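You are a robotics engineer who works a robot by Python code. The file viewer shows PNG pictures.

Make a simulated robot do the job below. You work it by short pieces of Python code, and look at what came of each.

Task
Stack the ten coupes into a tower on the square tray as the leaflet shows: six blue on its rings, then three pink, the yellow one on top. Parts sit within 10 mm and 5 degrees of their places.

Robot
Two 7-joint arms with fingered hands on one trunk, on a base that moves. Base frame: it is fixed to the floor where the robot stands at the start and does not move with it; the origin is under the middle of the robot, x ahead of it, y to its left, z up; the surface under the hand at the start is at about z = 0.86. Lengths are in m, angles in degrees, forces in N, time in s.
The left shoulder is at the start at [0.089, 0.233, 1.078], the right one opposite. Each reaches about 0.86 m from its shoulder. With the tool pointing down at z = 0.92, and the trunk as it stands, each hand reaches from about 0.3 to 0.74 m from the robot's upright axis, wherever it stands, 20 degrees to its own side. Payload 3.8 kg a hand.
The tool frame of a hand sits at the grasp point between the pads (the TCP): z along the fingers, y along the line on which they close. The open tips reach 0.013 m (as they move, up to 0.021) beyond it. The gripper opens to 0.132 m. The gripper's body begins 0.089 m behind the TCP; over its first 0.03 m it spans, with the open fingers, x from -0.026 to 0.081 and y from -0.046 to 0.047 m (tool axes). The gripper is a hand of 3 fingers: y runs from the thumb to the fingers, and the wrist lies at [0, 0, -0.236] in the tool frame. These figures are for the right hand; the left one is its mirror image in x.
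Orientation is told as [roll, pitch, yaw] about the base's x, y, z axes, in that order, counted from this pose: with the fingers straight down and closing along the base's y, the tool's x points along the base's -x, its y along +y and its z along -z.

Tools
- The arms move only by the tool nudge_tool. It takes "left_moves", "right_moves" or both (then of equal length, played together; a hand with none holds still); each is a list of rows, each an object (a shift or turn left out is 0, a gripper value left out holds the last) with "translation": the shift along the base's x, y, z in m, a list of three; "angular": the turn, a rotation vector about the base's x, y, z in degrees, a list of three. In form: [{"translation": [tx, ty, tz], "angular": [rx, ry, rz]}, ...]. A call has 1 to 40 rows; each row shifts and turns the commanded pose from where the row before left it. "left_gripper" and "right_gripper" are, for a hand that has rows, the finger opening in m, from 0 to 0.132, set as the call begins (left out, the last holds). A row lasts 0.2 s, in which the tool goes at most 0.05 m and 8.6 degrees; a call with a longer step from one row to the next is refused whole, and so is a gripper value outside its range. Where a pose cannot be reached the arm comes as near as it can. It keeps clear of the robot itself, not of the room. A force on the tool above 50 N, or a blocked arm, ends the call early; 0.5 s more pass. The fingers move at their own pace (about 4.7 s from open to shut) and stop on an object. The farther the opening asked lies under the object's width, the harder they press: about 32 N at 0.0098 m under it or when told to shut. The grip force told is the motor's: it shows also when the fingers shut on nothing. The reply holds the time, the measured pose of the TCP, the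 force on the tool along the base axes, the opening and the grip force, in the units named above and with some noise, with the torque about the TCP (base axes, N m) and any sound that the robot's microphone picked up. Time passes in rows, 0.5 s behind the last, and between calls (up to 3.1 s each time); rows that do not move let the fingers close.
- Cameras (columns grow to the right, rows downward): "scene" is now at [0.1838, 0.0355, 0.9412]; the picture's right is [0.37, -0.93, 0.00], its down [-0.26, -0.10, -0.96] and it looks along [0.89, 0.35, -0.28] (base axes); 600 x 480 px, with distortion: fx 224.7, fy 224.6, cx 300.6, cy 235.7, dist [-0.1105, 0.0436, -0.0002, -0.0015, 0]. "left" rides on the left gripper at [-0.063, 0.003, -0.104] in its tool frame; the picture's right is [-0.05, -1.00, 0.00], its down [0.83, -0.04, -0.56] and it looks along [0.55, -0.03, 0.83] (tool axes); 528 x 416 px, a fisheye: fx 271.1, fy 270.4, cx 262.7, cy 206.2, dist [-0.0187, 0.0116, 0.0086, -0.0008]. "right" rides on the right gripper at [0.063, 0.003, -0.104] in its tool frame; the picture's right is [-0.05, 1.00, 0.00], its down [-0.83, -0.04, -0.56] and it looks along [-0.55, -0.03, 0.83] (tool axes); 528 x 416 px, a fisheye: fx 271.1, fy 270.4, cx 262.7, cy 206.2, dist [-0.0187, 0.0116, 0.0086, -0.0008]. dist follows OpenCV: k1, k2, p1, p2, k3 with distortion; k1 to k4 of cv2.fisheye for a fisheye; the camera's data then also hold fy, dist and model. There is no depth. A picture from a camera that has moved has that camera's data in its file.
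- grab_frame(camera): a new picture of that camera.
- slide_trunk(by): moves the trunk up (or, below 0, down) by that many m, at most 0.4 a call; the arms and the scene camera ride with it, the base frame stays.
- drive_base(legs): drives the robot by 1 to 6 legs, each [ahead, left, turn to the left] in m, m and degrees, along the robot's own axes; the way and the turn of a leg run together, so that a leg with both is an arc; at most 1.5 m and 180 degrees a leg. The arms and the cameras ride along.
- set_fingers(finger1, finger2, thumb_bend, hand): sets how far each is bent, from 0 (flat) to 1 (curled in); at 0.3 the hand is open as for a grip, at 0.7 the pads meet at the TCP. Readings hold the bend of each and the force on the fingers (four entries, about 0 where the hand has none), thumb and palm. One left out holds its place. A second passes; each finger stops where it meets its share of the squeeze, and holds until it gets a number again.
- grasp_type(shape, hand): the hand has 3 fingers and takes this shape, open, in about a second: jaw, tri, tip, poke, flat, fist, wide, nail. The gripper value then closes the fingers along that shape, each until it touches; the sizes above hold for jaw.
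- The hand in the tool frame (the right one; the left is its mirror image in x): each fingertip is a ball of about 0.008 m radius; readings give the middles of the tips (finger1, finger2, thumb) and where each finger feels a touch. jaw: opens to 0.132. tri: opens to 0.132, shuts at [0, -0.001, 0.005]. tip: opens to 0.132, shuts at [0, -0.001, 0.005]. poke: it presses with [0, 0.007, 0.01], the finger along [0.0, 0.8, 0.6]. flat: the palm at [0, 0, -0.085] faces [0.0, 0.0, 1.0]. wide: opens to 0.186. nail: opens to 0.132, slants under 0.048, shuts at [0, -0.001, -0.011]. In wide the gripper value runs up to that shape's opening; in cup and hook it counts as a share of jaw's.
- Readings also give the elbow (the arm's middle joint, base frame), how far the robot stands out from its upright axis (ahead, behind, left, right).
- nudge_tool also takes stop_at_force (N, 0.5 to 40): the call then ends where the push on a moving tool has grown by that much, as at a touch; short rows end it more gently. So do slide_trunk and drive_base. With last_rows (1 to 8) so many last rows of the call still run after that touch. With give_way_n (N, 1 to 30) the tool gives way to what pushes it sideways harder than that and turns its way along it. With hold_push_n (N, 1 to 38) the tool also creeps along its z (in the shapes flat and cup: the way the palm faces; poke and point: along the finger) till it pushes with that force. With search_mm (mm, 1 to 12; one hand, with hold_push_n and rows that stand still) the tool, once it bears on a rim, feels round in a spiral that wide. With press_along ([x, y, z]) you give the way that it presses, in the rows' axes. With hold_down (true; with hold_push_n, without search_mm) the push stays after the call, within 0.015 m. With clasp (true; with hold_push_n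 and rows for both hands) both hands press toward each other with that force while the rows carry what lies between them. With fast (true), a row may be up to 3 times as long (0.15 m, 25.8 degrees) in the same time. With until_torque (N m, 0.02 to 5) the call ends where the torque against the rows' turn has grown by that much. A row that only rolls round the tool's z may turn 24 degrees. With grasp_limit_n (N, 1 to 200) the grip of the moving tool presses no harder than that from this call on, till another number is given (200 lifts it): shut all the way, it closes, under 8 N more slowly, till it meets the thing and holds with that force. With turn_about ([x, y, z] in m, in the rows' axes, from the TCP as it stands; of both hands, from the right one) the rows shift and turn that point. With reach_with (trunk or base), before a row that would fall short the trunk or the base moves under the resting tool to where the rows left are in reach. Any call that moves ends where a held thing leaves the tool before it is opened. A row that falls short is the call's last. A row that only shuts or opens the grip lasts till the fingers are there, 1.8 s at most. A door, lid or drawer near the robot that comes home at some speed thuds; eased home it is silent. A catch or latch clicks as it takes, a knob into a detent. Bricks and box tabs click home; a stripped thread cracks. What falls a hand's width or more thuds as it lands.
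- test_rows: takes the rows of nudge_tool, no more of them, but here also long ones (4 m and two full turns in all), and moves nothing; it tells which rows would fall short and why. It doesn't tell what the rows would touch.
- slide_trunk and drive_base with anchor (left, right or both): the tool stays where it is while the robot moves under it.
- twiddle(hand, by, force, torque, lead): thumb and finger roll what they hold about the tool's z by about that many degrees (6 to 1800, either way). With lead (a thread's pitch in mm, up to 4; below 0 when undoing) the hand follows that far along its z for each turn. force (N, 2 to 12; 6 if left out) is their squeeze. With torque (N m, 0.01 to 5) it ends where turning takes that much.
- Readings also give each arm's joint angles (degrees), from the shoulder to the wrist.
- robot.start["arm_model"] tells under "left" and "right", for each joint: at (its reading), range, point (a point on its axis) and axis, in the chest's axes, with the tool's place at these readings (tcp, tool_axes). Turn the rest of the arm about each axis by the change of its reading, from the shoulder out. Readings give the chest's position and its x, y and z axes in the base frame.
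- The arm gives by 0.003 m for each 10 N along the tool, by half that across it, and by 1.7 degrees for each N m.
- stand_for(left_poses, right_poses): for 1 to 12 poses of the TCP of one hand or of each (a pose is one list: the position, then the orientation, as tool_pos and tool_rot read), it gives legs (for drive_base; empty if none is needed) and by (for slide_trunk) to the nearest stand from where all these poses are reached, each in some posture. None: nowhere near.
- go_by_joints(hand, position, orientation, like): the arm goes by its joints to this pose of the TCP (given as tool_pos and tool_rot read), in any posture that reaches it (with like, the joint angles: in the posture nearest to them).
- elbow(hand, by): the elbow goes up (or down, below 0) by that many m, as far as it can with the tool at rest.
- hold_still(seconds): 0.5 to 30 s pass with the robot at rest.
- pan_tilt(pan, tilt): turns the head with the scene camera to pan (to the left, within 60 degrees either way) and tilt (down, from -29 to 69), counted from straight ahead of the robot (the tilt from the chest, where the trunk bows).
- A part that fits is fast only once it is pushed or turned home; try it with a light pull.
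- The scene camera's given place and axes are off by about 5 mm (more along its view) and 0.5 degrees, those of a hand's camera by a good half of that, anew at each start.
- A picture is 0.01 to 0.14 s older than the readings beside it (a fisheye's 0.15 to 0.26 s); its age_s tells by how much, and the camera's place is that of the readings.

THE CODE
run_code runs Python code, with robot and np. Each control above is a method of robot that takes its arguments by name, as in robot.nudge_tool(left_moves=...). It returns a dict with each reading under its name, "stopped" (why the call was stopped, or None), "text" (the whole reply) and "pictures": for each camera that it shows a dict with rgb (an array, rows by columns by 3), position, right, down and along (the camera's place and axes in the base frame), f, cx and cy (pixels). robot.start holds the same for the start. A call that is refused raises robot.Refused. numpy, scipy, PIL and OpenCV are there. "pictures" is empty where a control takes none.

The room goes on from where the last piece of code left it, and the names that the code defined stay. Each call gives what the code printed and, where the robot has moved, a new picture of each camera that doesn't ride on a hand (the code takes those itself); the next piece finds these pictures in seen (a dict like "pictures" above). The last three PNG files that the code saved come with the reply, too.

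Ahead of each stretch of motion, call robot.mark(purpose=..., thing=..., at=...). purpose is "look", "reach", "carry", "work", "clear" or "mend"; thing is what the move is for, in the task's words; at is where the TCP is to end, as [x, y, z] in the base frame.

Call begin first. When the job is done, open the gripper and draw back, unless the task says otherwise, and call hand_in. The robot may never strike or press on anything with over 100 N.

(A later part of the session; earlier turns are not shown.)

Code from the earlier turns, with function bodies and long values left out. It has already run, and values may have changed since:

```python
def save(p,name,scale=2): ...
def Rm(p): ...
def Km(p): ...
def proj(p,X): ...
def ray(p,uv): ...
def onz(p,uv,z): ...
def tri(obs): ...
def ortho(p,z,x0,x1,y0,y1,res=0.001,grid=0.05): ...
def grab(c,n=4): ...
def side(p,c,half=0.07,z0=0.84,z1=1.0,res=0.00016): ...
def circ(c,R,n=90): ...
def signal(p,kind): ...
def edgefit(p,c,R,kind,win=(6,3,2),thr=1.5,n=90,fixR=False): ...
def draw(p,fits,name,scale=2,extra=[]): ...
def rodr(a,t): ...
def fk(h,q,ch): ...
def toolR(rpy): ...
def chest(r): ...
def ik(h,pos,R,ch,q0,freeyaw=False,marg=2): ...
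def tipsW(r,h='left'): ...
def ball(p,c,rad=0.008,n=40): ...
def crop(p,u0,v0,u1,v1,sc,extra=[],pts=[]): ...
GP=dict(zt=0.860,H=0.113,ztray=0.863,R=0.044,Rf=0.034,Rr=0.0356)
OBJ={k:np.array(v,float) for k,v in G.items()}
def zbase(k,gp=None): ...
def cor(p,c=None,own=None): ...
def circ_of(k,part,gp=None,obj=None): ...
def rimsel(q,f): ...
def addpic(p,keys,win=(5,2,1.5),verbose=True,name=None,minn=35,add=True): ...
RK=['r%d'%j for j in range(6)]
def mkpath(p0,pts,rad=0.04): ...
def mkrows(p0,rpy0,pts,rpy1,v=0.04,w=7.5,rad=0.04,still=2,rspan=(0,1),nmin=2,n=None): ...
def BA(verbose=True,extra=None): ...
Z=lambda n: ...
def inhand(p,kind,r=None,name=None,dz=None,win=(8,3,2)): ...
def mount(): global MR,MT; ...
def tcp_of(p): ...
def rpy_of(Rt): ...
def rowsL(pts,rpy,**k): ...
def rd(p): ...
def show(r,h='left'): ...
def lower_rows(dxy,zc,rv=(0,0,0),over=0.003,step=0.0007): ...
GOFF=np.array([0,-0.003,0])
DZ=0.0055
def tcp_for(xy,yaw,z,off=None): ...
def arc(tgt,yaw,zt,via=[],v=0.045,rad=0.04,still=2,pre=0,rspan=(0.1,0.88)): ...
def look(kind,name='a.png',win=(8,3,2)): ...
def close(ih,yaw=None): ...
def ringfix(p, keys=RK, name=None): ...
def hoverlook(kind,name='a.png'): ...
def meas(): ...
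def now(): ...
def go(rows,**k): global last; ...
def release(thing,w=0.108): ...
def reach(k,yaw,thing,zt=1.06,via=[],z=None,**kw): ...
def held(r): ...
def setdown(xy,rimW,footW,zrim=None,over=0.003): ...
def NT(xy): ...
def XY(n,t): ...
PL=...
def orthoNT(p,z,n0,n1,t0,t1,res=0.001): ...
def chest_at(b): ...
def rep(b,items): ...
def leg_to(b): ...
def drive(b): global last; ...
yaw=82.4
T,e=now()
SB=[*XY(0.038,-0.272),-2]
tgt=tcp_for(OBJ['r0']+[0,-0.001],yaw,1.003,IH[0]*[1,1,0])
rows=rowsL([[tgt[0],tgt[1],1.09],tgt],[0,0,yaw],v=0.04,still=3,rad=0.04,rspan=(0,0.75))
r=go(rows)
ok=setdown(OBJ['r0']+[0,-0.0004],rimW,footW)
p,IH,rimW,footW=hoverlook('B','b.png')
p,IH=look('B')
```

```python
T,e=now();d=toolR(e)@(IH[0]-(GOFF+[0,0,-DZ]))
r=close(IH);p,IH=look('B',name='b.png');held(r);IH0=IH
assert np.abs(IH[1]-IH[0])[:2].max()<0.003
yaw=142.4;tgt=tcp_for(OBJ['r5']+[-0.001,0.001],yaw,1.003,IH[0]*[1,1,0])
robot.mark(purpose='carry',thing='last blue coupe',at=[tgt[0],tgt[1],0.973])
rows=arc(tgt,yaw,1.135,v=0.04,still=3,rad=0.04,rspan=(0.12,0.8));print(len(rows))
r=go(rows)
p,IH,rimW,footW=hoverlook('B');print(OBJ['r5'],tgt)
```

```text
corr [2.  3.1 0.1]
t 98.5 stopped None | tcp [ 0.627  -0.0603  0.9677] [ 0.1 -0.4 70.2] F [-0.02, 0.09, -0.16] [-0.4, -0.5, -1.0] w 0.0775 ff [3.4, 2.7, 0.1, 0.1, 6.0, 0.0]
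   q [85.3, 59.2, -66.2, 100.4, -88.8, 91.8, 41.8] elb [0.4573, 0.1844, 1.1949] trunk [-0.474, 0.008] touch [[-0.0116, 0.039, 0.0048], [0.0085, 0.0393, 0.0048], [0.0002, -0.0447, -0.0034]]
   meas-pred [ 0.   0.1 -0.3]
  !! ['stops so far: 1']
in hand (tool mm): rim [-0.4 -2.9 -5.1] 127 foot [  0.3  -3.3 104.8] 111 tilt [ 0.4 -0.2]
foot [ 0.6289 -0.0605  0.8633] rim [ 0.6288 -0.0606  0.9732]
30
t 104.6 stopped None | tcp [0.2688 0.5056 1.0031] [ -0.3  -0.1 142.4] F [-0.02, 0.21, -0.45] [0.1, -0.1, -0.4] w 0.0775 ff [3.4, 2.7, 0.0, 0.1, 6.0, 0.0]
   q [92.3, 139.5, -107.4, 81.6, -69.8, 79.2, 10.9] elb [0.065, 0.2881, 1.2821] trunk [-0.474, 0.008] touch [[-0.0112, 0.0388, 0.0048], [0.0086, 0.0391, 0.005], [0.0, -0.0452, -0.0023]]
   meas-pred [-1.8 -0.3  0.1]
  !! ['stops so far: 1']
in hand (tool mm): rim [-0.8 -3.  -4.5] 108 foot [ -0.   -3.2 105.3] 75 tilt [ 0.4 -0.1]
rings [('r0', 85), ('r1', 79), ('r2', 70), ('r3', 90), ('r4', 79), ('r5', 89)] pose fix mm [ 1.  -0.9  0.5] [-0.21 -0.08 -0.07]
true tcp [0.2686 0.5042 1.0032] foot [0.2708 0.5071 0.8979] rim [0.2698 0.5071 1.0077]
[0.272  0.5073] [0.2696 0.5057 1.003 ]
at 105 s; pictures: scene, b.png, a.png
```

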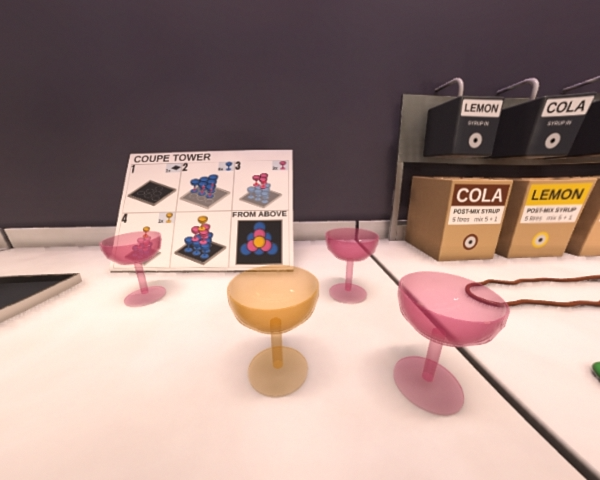

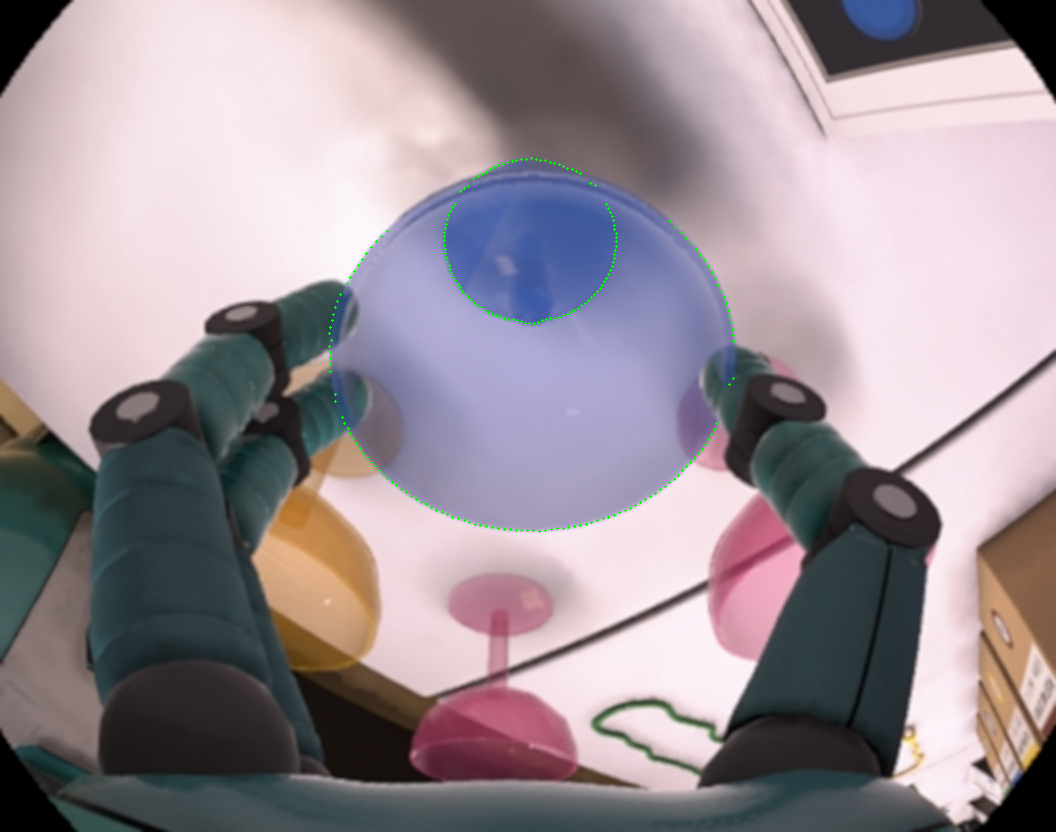

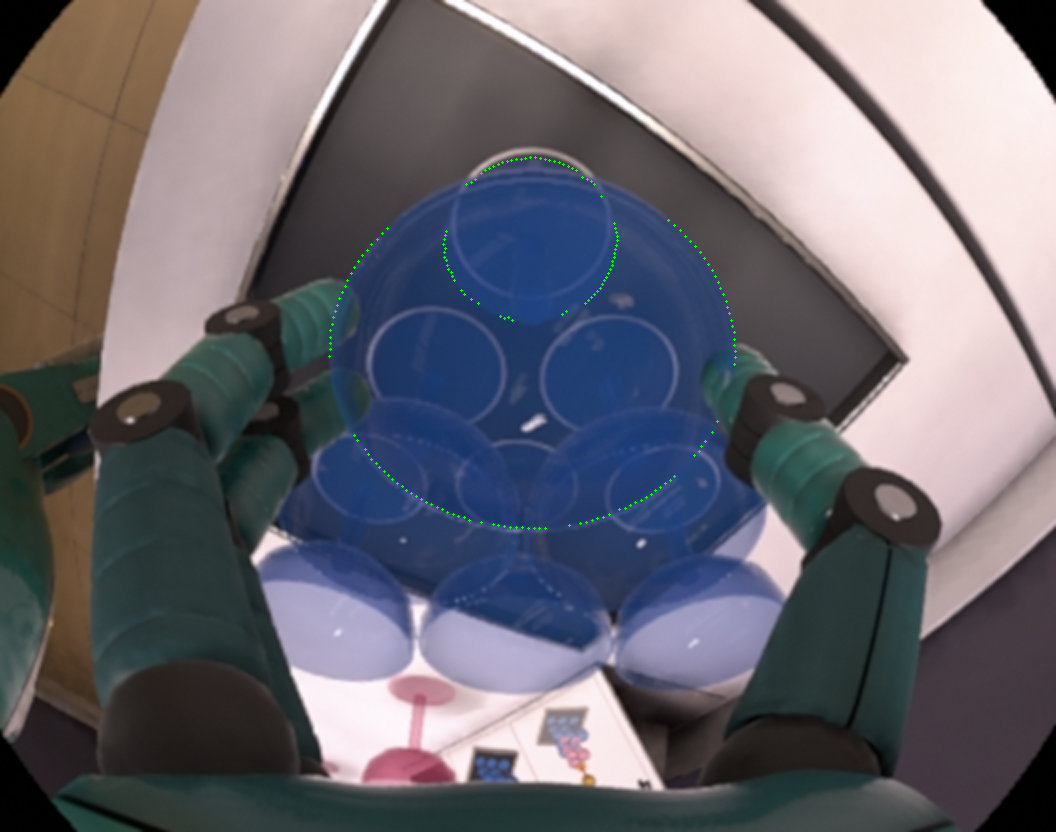

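```python
ok=setdown(OBJ['r5']+[-0.0003,0.0003],rimW,footW)
p,IH,rimW,footW=hoverlook('B','b.png');print(OBJ['r5'])
assert ok and np.linalg.norm(rimW[:2]-OBJ['r5'])<0.003
release('last blue coupe')
ZP=0.9675;DZ=0.006
reach('P3',60,'first pink coupe',zt=1.07,rspan=(0.13,0.88))
p,IH=look('P')
```

```text
d [1.4 0.5] zc 0.9748
t 107.9 stopped stopped in row 13 (left hand): the force on the tool changed by as much as was asked; the commanded pose now lies on the row's line, as far along as the tool got | tcp [0.2699 0.5075 0.9741] [ -0.2  -0.  142.4] F None [1.1, -0.5, -0.4] w 0.0777 ff [3.5, 2.8, 0.1, 0.1, 6.1, 0.0]
   q [94.6, 138.4, -113.4, 81.6, -69.8, 74.8, 11.0] elb [0.0725, 0.2962, 1.2797] trunk [-0.474, 0.008] touch [[-0.011, 0.0392, 0.0049], [0.0084, 0.0393, 0.0056], [0.0008, -0.0455, -0.0024]]
   meas-pred [-0.4  1.4  2.3]
  !! ['stops so far: 1']
in hand (tool mm): rim [-0.8 -3.  -4.8] 89 foot [ -0.7  -2.6 105.1] 75 tilt [0.1 0.2]
rings [('r0', 77), ('r1', 68), ('r2', 77), ('r3', 77), ('r4', 90), ('r5', 90)] pose fix mm [ 1.  -0.6 -1.4] [-0.17 -0.12 -0.11]
true tcp [0.2703 0.5056 0.9731] foot [0.2716 0.5081 0.8681] rim [0.2715 0.5085 0.9779]
[0.272  0.5073]
t 109.8 stopped None | tcp [0.2698 0.5075 0.9741] [ -0.3  -0.  142.4] F [0.08, -0.02, -0.03] [0.8, -0.4, 0.2] w 0.1081 ff [0.0, 0.0, 0.0, 0.0, 0.1, 0.0]
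   q [94.6, 138.4, -113.4, 81.6, -69.9, 74.7, 11.0] elb [0.0725, 0.2962, 1.2797] trunk [-0.474, 0.008] touch None
   meas-pred [-0.1  0.1 -0.1]
  !! ['stops so far: 1']
t 113.9 stopped None | tcp [0.5691 0.1744 0.9673] [ 0.1 -0.2 60.1] F [0.48, 0.15, -0.29] [0.0, 0.2, 0.6] w 0.109 ff [0.0, 0.0, 0.1, 0.0, 0.1, 0.0]
   q [87.2, 96.2, -84.1, 107.3, -79.0, 77.1, 1.1] elb [0.3071, 0.297, 1.2637] trunk [-0.474, 0.008] touch None
   meas-pred [-0.9 -1.3 -0.6]
  !! ['stops so far: 1']
tgt [0.5695 0.1749 0.9675] [0.5721 0.1734]
in hand (tool mm): rim [-2.7 -2.6 -6. ] 147 foot [ -2.3  -2.9 103.9] 105 tilt [ 0.2 -0.2]
foot [0.5725 0.1744 0.8629] rim [0.5724 0.1747 0.9727]
at 114 s; pictures: scene, b.png, a.png
```

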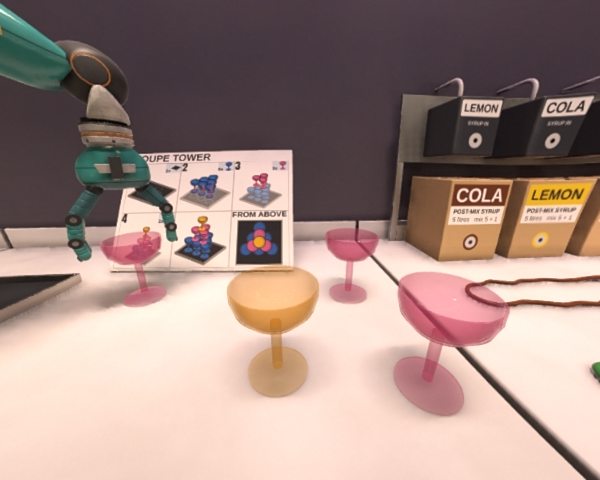

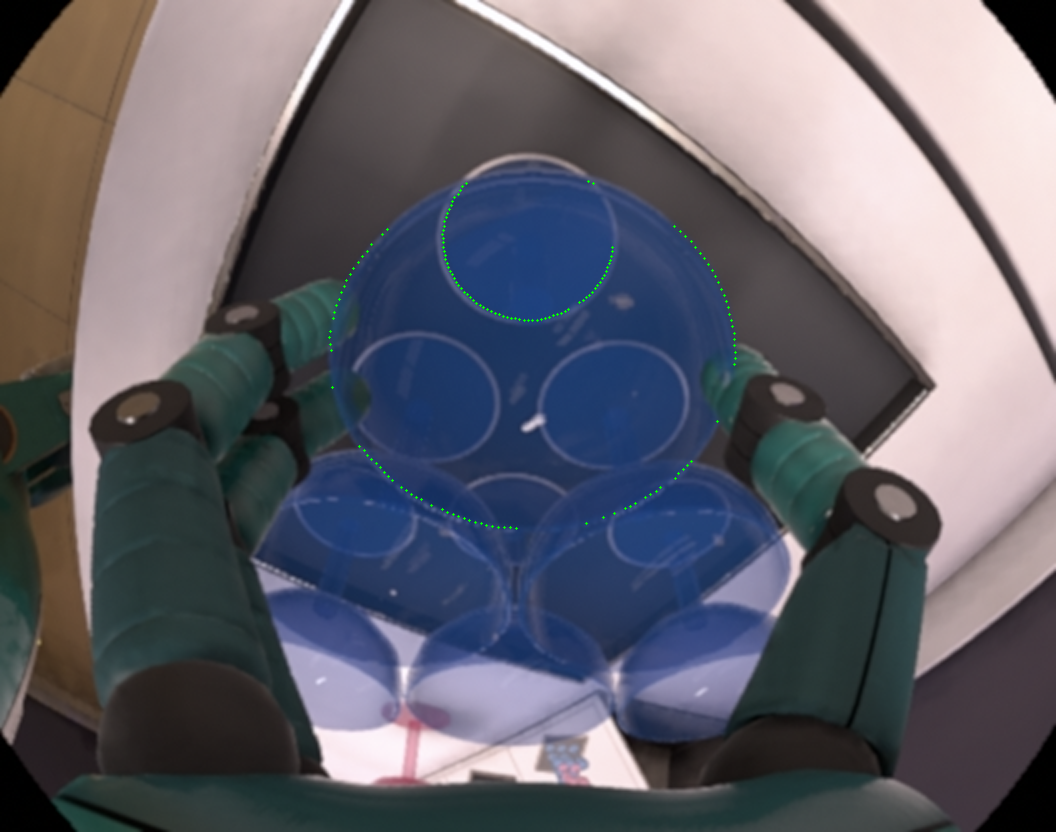

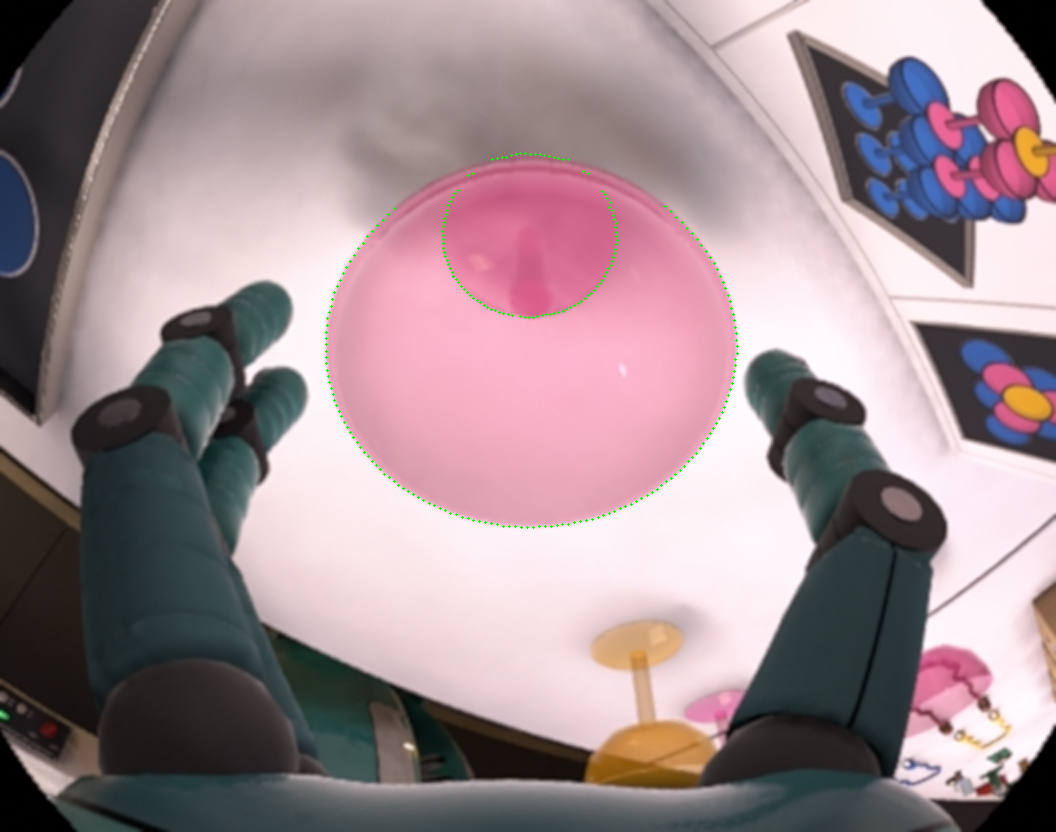

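```python
r=close(IH);p,IH=look('P',name='b.png');held(r);IH0=IH
assert np.abs(IH[1]-IH[0])[:2].max()<0.003
for k in('pA','pB','pC'):
    u=PL[k]-PL['top'];PL[k+'_']=PL[k]+0.0004*u/np.linalg.norm(u)
yaw=90;tgt=tcp_for(PL['pC_'],yaw,1.108,IH[0]*[1,1,0])
robot.mark(purpose='carry',thing='first pink coupe',at=[tgt[0],tgt[1],1.084])
rows=arc(tgt,yaw,1.135,v=0.04,still=3,rad=0.05,rspan=(0.12,0.8));print(len(rows))
r=go(rows)
p,IH,rimW,footW=hoverlook('P');print(PL['pC_'],tgt)
draw(cor(p),[],'c.png',extra=[circ(np.r_[OBJ[k],0.9785],GP['R'],60) for k in RK])
```

```text
corr [ 1.   2.6 -0. ]
t 115.6 stopped None | tcp [0.5701 0.1767 0.9672] [ 0.1  0.3 60.1] F [-0.01, 0.04, -0.08] [-0.2, 0.3, -0.1] w 0.0767 ff [3.4, 3.3, 0.0, 0.0, 6.3, 0.0]
   q [87.0, 96.2, -84.1, 106.4, -78.3, 77.1, 0.1] elb [0.3035, 0.2996, 1.2668] trunk [-0.474, 0.008] touch [[-0.01, 0.0386, 0.004], [0.0109, 0.0394, 0.0038], [0.0003, -0.045, -0.004]]
   meas-pred [-0.2 -0.6 -0.1]
  !! ['stops so far: 1']
in hand (tool mm): rim [ 0.6 -2.8 -6.1] 113 foot [ -0.6  -3.2 103.8] 105 tilt [-0.6 -0.2]
foot [0.5728 0.1752 0.8636] rim [0.5723 0.1749 0.9734]
20
t 119.7 stopped None | tcp [0.311  0.477  1.1079] [-0.  -0.1 89.9] F [0.36, -0.27, -0.54] [-0.3, 0.2, -1.3] w 0.0766 ff [3.2, 3.2, 0.1, 0.0, 6.2, 0.1]
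   q [96.1, 136.6, -88.6, 80.7, -75.0, 99.4, -32.8] elb [0.082, 0.2949, 1.2857] trunk [-0.474, 0.008] touch [[-0.0099, 0.038, 0.0041], [0.0118, 0.0388, 0.0035], [0.0016, -0.044, -0.0032]]
   meas-pred [ 2.4  0.6 -0.3]
  !! ['stops so far: 1']
in hand (tool mm): rim [-0.5 -2.7 -6.6] 113 foot [ -3.   -3.  103.2] 73 tilt [-1.3 -0.2]
rings [('r0', 71), ('r1', 79), ('r2', 61), ('r3', 90), ('r4', 69), ('r5', 81)] pose fix mm [ 0.4 -0.1  0.2] [-0.14 -0.22 -0.14]
true tcp [0.3123 0.477  1.1072] foot [0.3149 0.48   1.0039] rim [0.315  0.4776 1.1138]
[0.3128 0.4762] [0.31   0.4768 1.108 ]
at 120 s; pictures: scene, b.png, a.png, c.png
```

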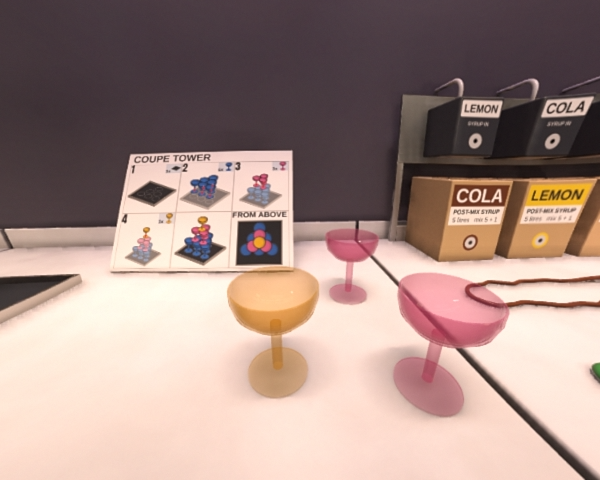

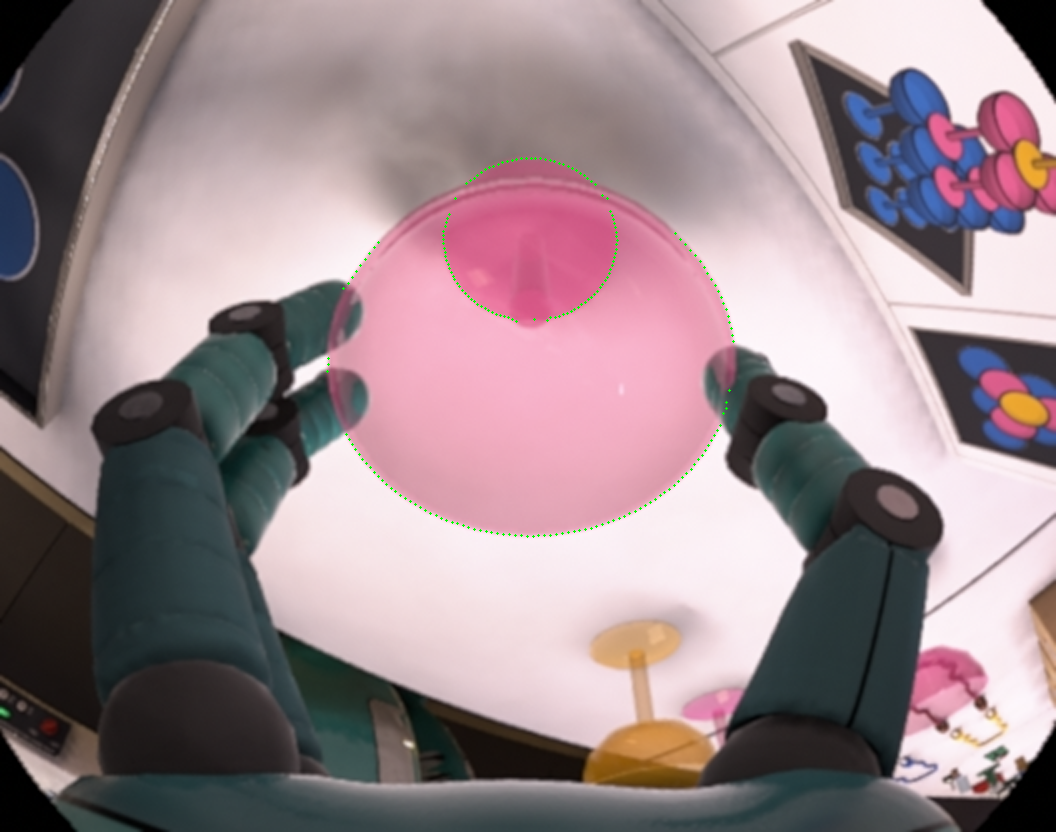

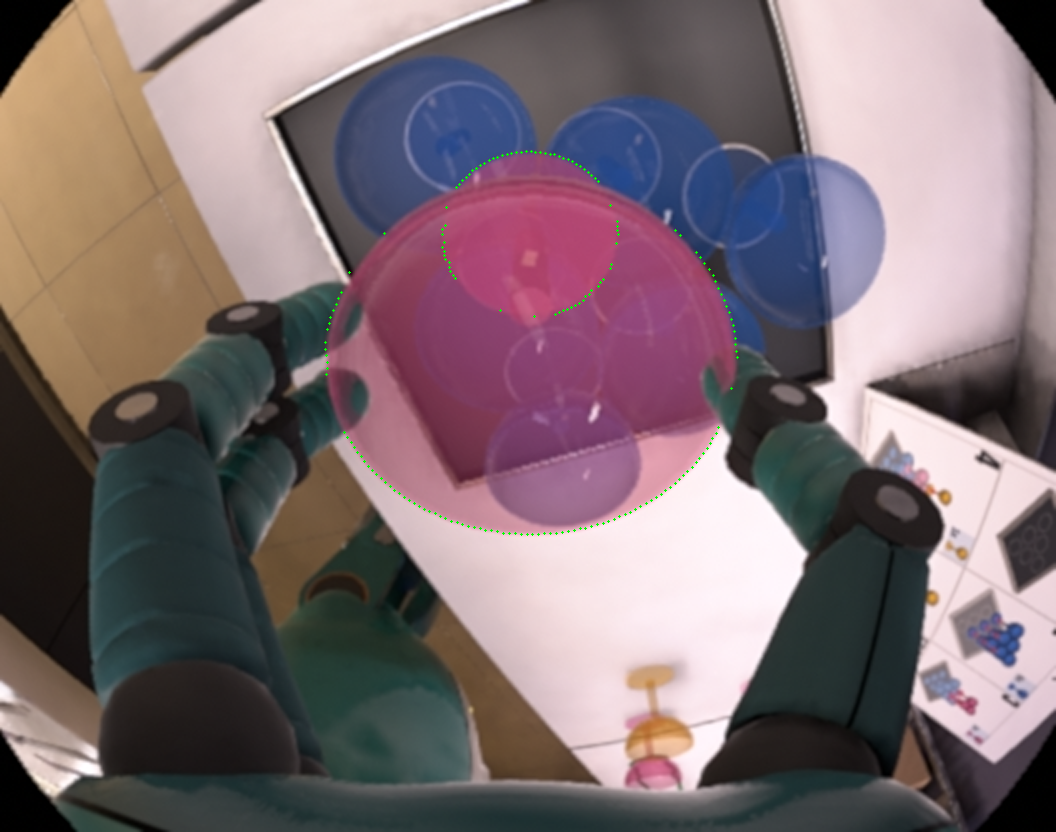

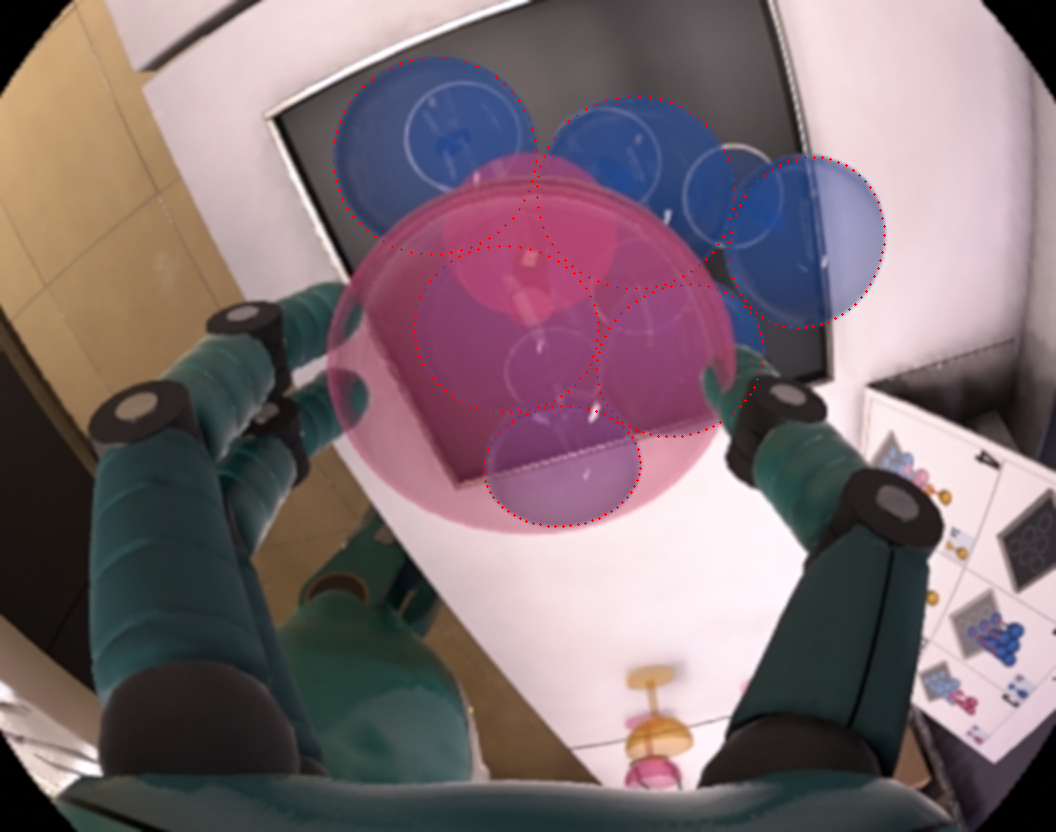

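```python
def setdown2(xy,rimW,footW,zrim,over=0.003,f=1.0):
    a=footW-rimW;rv=np.degrees([-a[1]/0.11,a[0]/0.11,0]);rv=rv if np.linalg.norm(rv)>0.4 else rv*0
    d=np.array(xy)-(rimW[:2] if rv.any() else (rimW+footW)[:2]/2);zc=now()[0][2]-(rimW[2]-zrim);print('d',(d*1e3).round(1),'zc',round(zc,4),'rv',rv.round(1));assert np.linalg.norm(d)<0.008 and np.linalg.norm(rv)<4
    r=go(lower_rows(d,zc,rv=rv.tolist(),over=over,step=0.0005),stop_at_force=f)
    return bool(r['stopped']) and abs(now()[0][2]-zc)<0.003
ok=setdown2(PL['pC_'],rimW,footW,1.0905)
p,IH,rimW,footW=hoverlook('P');print(PL['pC_'],ok)
draw(cor(p),[],'c.png',extra=[circ(np.r_[OBJ[k],0.9785],GP['R'],60) for k in RK])
```

```text
d [-2.2 -1.4] zc 1.0846 rv [-1.3 -0.1  0. ]
t 122.4 stopped stopped in row 11 (left hand): the force on the tool changed by as much as was asked; the commanded pose now lies on the row's line, as far along as the tool got | tcp [0.3088 0.4754 1.0843] [ 0.2  1.3 89.9] F None [0.5, 0.0, 0.2] w 0.0765 ff [3.3, 3.2, 0.0, 0.0, 6.2, 0.1]
   q [96.2, 137.3, -92.7, 81.9, -73.3, 96.2, -33.2] elb [0.0771, 0.2933, 1.2852] trunk [-0.475, 0.007] touch [[-0.0099, 0.0374, 0.0042], [0.0111, 0.0391, 0.0032], [0.0008, -0.0447, -0.0049]]
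   meas-pred [ 0.  -0.2  2.7]
  !! ['stops so far: 1']
in hand (tool mm): rim [-0.5 -2.7 -6.8] 112 foot [ -2.7  -2.9 103. ] 76 tilt [-1.1 -0.1]
rings [('r0', 73), ('r1', 81), ('r2', 69), ('r3', 90), ('r4', 81), ('r5', 87)] pose fix mm [ 1.3 -0.4 -0.2] [-0.23 -0.09 -0.12]
true tcp [0.309  0.4748 1.0842] foot [0.3115 0.4749 0.9811] rim [0.3116 0.4755 1.091 ]
[0.3128 0.4762] True
at 122 s; pictures: scene, a.png, c.png
```

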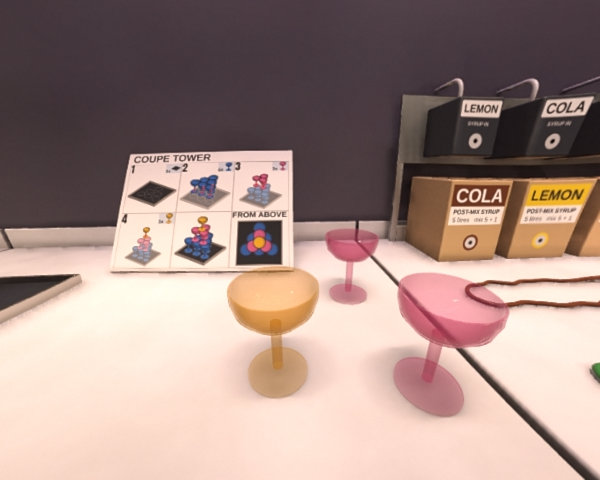

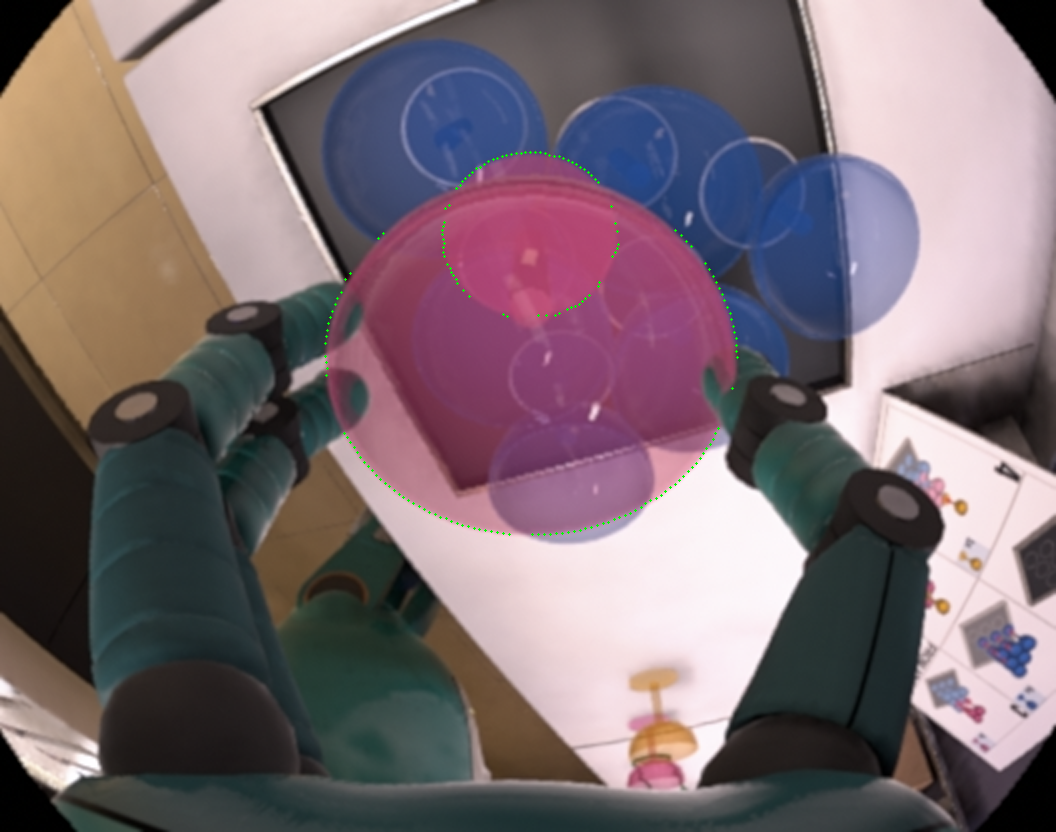

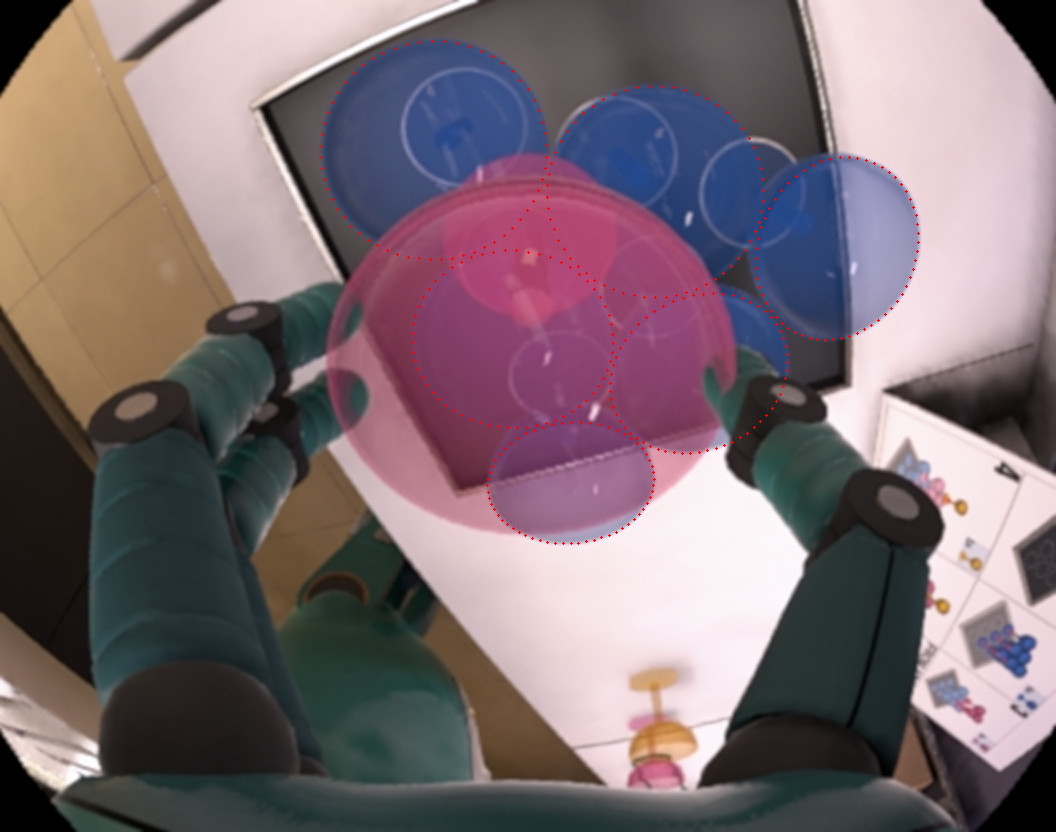

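```python
def arc(tgt,yaw,zt,via=[],v=0.045,rad=0.04,still=2,pre=0,rspan=(0.1,0.88),zt2=None):
    T,e=now()
    return Z(pre)+rowsL([[T[0],T[1],zt]]+via+[[tgt[0],tgt[1],zt2 or zt],tgt],[0,0,yaw],v=v,rad=[rad]+[0.15]*len(via)+[rad],still=still,rspan=rspan)
release('first pink coupe')
p,IH,rimW,footW=hoverlook('P','b.png');PLACED={'pC':rimW.copy()}
assert np.linalg.norm(rimW-np.r_[PL['pC'],1.0905])<0.004
reach('P2',-5,'second pink coupe',zt=1.17,zt2=1.06,rspan=(0.1,0.88))
p,IH=look('P')
```

```text
t 124.5 stopped None | tcp [0.3088 0.4754 1.0842] [ 0.1  1.2 89.9] F [0.1, -0.01, 0.07] [-0.6, -0.2, 0.5] w 0.105 ff [0.1, 0.1, 0.1, 0.0, 0.0, 0.0]
   q [96.2, 137.3, -92.7, 81.9, -73.3, 96.2, -33.2] elb [0.0771, 0.2933, 1.2852] trunk [-0.475, 0.007] touch None
   meas-pred [-0.   0.  -0.1]
  !! ['stops so far: 1']
in hand (tool mm): rim [-0.1 -2.9 -6.6] 127 foot [ -1.9  -2.9 103.2] 81 tilt [-0.9 -0. ]
rings [('r0', 73), ('r1', 78), ('r2', 62), ('r3', 90), ('r4', 80), ('r5', 87)] pose fix mm [ 1.1 -0.4 -0.3] [-0.26 -0.07 -0.1 ]
true tcp [0.3087 0.4747 1.0841] foot [0.3113 0.474  0.9809] rim [0.3116 0.475  1.0907]
t 129.8 stopped None | tcp [ 0.7061 -0.1692  0.967 ] [-0.1 -0.1 -4.7] F [-0.03, 0.1, -0.03] [0.0, -0.7, -0.6] w 0.1051 ff [0.0, 0.0, 0.0, 0.0, 0.0, 0.1]
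   q [95.0, 36.2, -73.3, 68.7, -88.2, 89.9, -40.5] elb [0.5087, 0.0571, 1.2024] trunk [-0.475, 0.007] touch None
   meas-pred [ 0.4  0.2 -1.3]
  !! ['stops so far: 1']
tgt [ 0.7059 -0.1693  0.9675] [ 0.7057 -0.1723]
in hand (tool mm): rim [ 0.  -2.2 -6.8] 141 foot [  0.4  -2.2 103.1] 99 tilt [ 0.2 -0. ]
foot [ 0.7055 -0.1716  0.8626] rim [ 0.7057 -0.1717  0.9724]
at 130 s; pictures: scene, b.png, a.png
```

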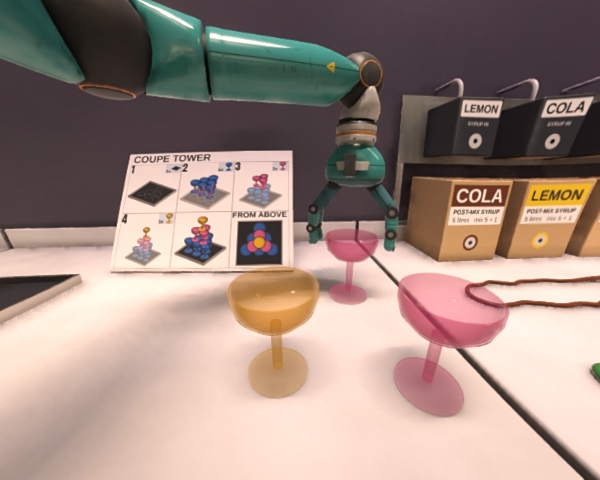

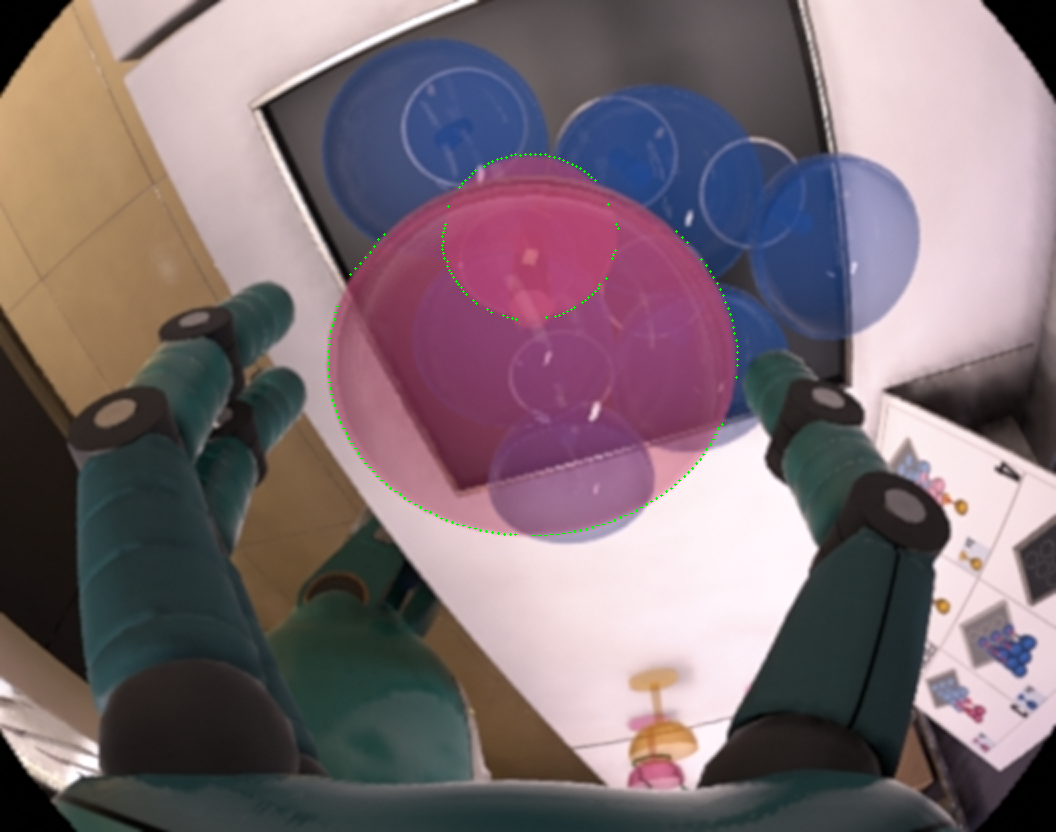

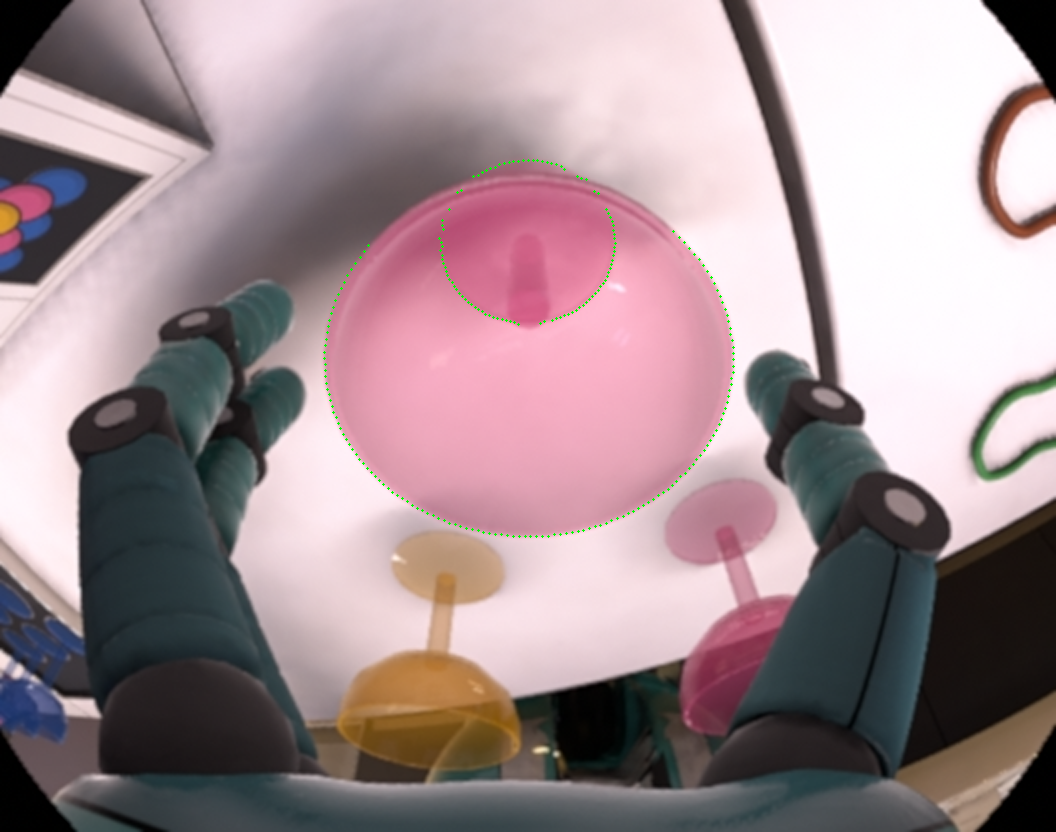

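```python
r=close(IH);p,IH=look('P',name='b.png');held(r);IH0=IH
assert np.abs(IH[1]-IH[0])[:2].max()<0.003
yaw=10;tgt=tcp_for(PL['pB_'],yaw,1.114,IH[0]*[1,1,0])
robot.mark(purpose='carry',thing='second pink coupe',at=[tgt[0],tgt[1],1.084])
rows=arc(tgt,yaw,1.08,zt2=1.145,v=0.04,still=3,rad=0.04,rspan=(0.12,0.8));print(len(rows))
r=go(rows)
p,IH,rimW,footW=hoverlook('P');print(PL['pB_'],tgt)
def overlay(p,pk,name='c.png'): draw(cor(p),[],name,extra=[circ(np.r_[OBJ[k],0.9785],GP['R'],40) for k in RK]+[circ(np.r_[PL[k],1.0905],GP['R'],80) for k in pk])
overlay(p,['pC'])
```

```text
corr [0.  0.8 0.8]
t 131.5 stopped None | tcp [ 0.706  -0.168   0.9676] [-0.1 -0.  -4.7] F [0.13, 0.06, 0.06] [-0.5, 0.6, 0.3] w 0.0769 ff [3.5, 2.9, 0.0, 0.0, 6.2, 0.0]
   q [95.0, 36.4, -73.3, 68.9, -88.1, 89.9, -40.4] elb [0.5088, 0.0576, 1.203] trunk [-0.475, 0.007] touch [[-0.0103, 0.0394, 0.0044], [0.01, 0.0385, 0.005], [0.0002, -0.0446, -0.0037]]
   meas-pred [-0.2  0.9 -0.4]
  !! ['stops so far: 1']
in hand (tool mm): rim [-0.6 -3.2 -6.3] 119 foot [ -0.4  -3.4 103.5] 105 tilt [ 0.1 -0.1]
foot [ 0.7059 -0.1702  0.8645] rim [ 0.706  -0.17    0.9743]
27
t 137.2 stopped None | tcp [0.4014 0.4679 1.114 ] [0.3 0.2 9.6] F [-0.12, 0.11, -0.81] [-0.3, -0.9, -0.3] w 0.0768 ff [3.6, 3.0, 0.0, 0.0, 6.3, 0.0]
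   q [80.4, 123.6, -76.8, 72.7, -69.7, 96.5, -108.3] elb [0.1544, 0.306, 1.308] trunk [-0.475, 0.007] touch [[-0.01, 0.0387, 0.0044], [0.0092, 0.0371, 0.005], [0.0004, -0.0447, -0.0044]]
   meas-pred [0.5 0.2 0.1]
  !! ['stops so far: 1']
in hand (tool mm): rim [-1.1 -3.3 -6.8] 125 foot [ -0.7  -3.4 103.1] 91 tilt [ 0.2 -0.1]
rings [('r0', 76), ('r1', 80), ('r2', 75), ('r3', 90), ('r4', 46), ('r5', 73)] pose fix mm [ 0.  -0.9 -0.1] [-0.1  -0.1  -0.09]
true tcp [0.4017 0.4678 1.1141] foot [0.4023 0.4651 1.011 ] rim [0.4033 0.4647 1.1209]
[0.4024 0.4647] [0.4012 0.4678 1.114 ]
at 137 s; pictures: scene, b.png, a.png, c.png
```

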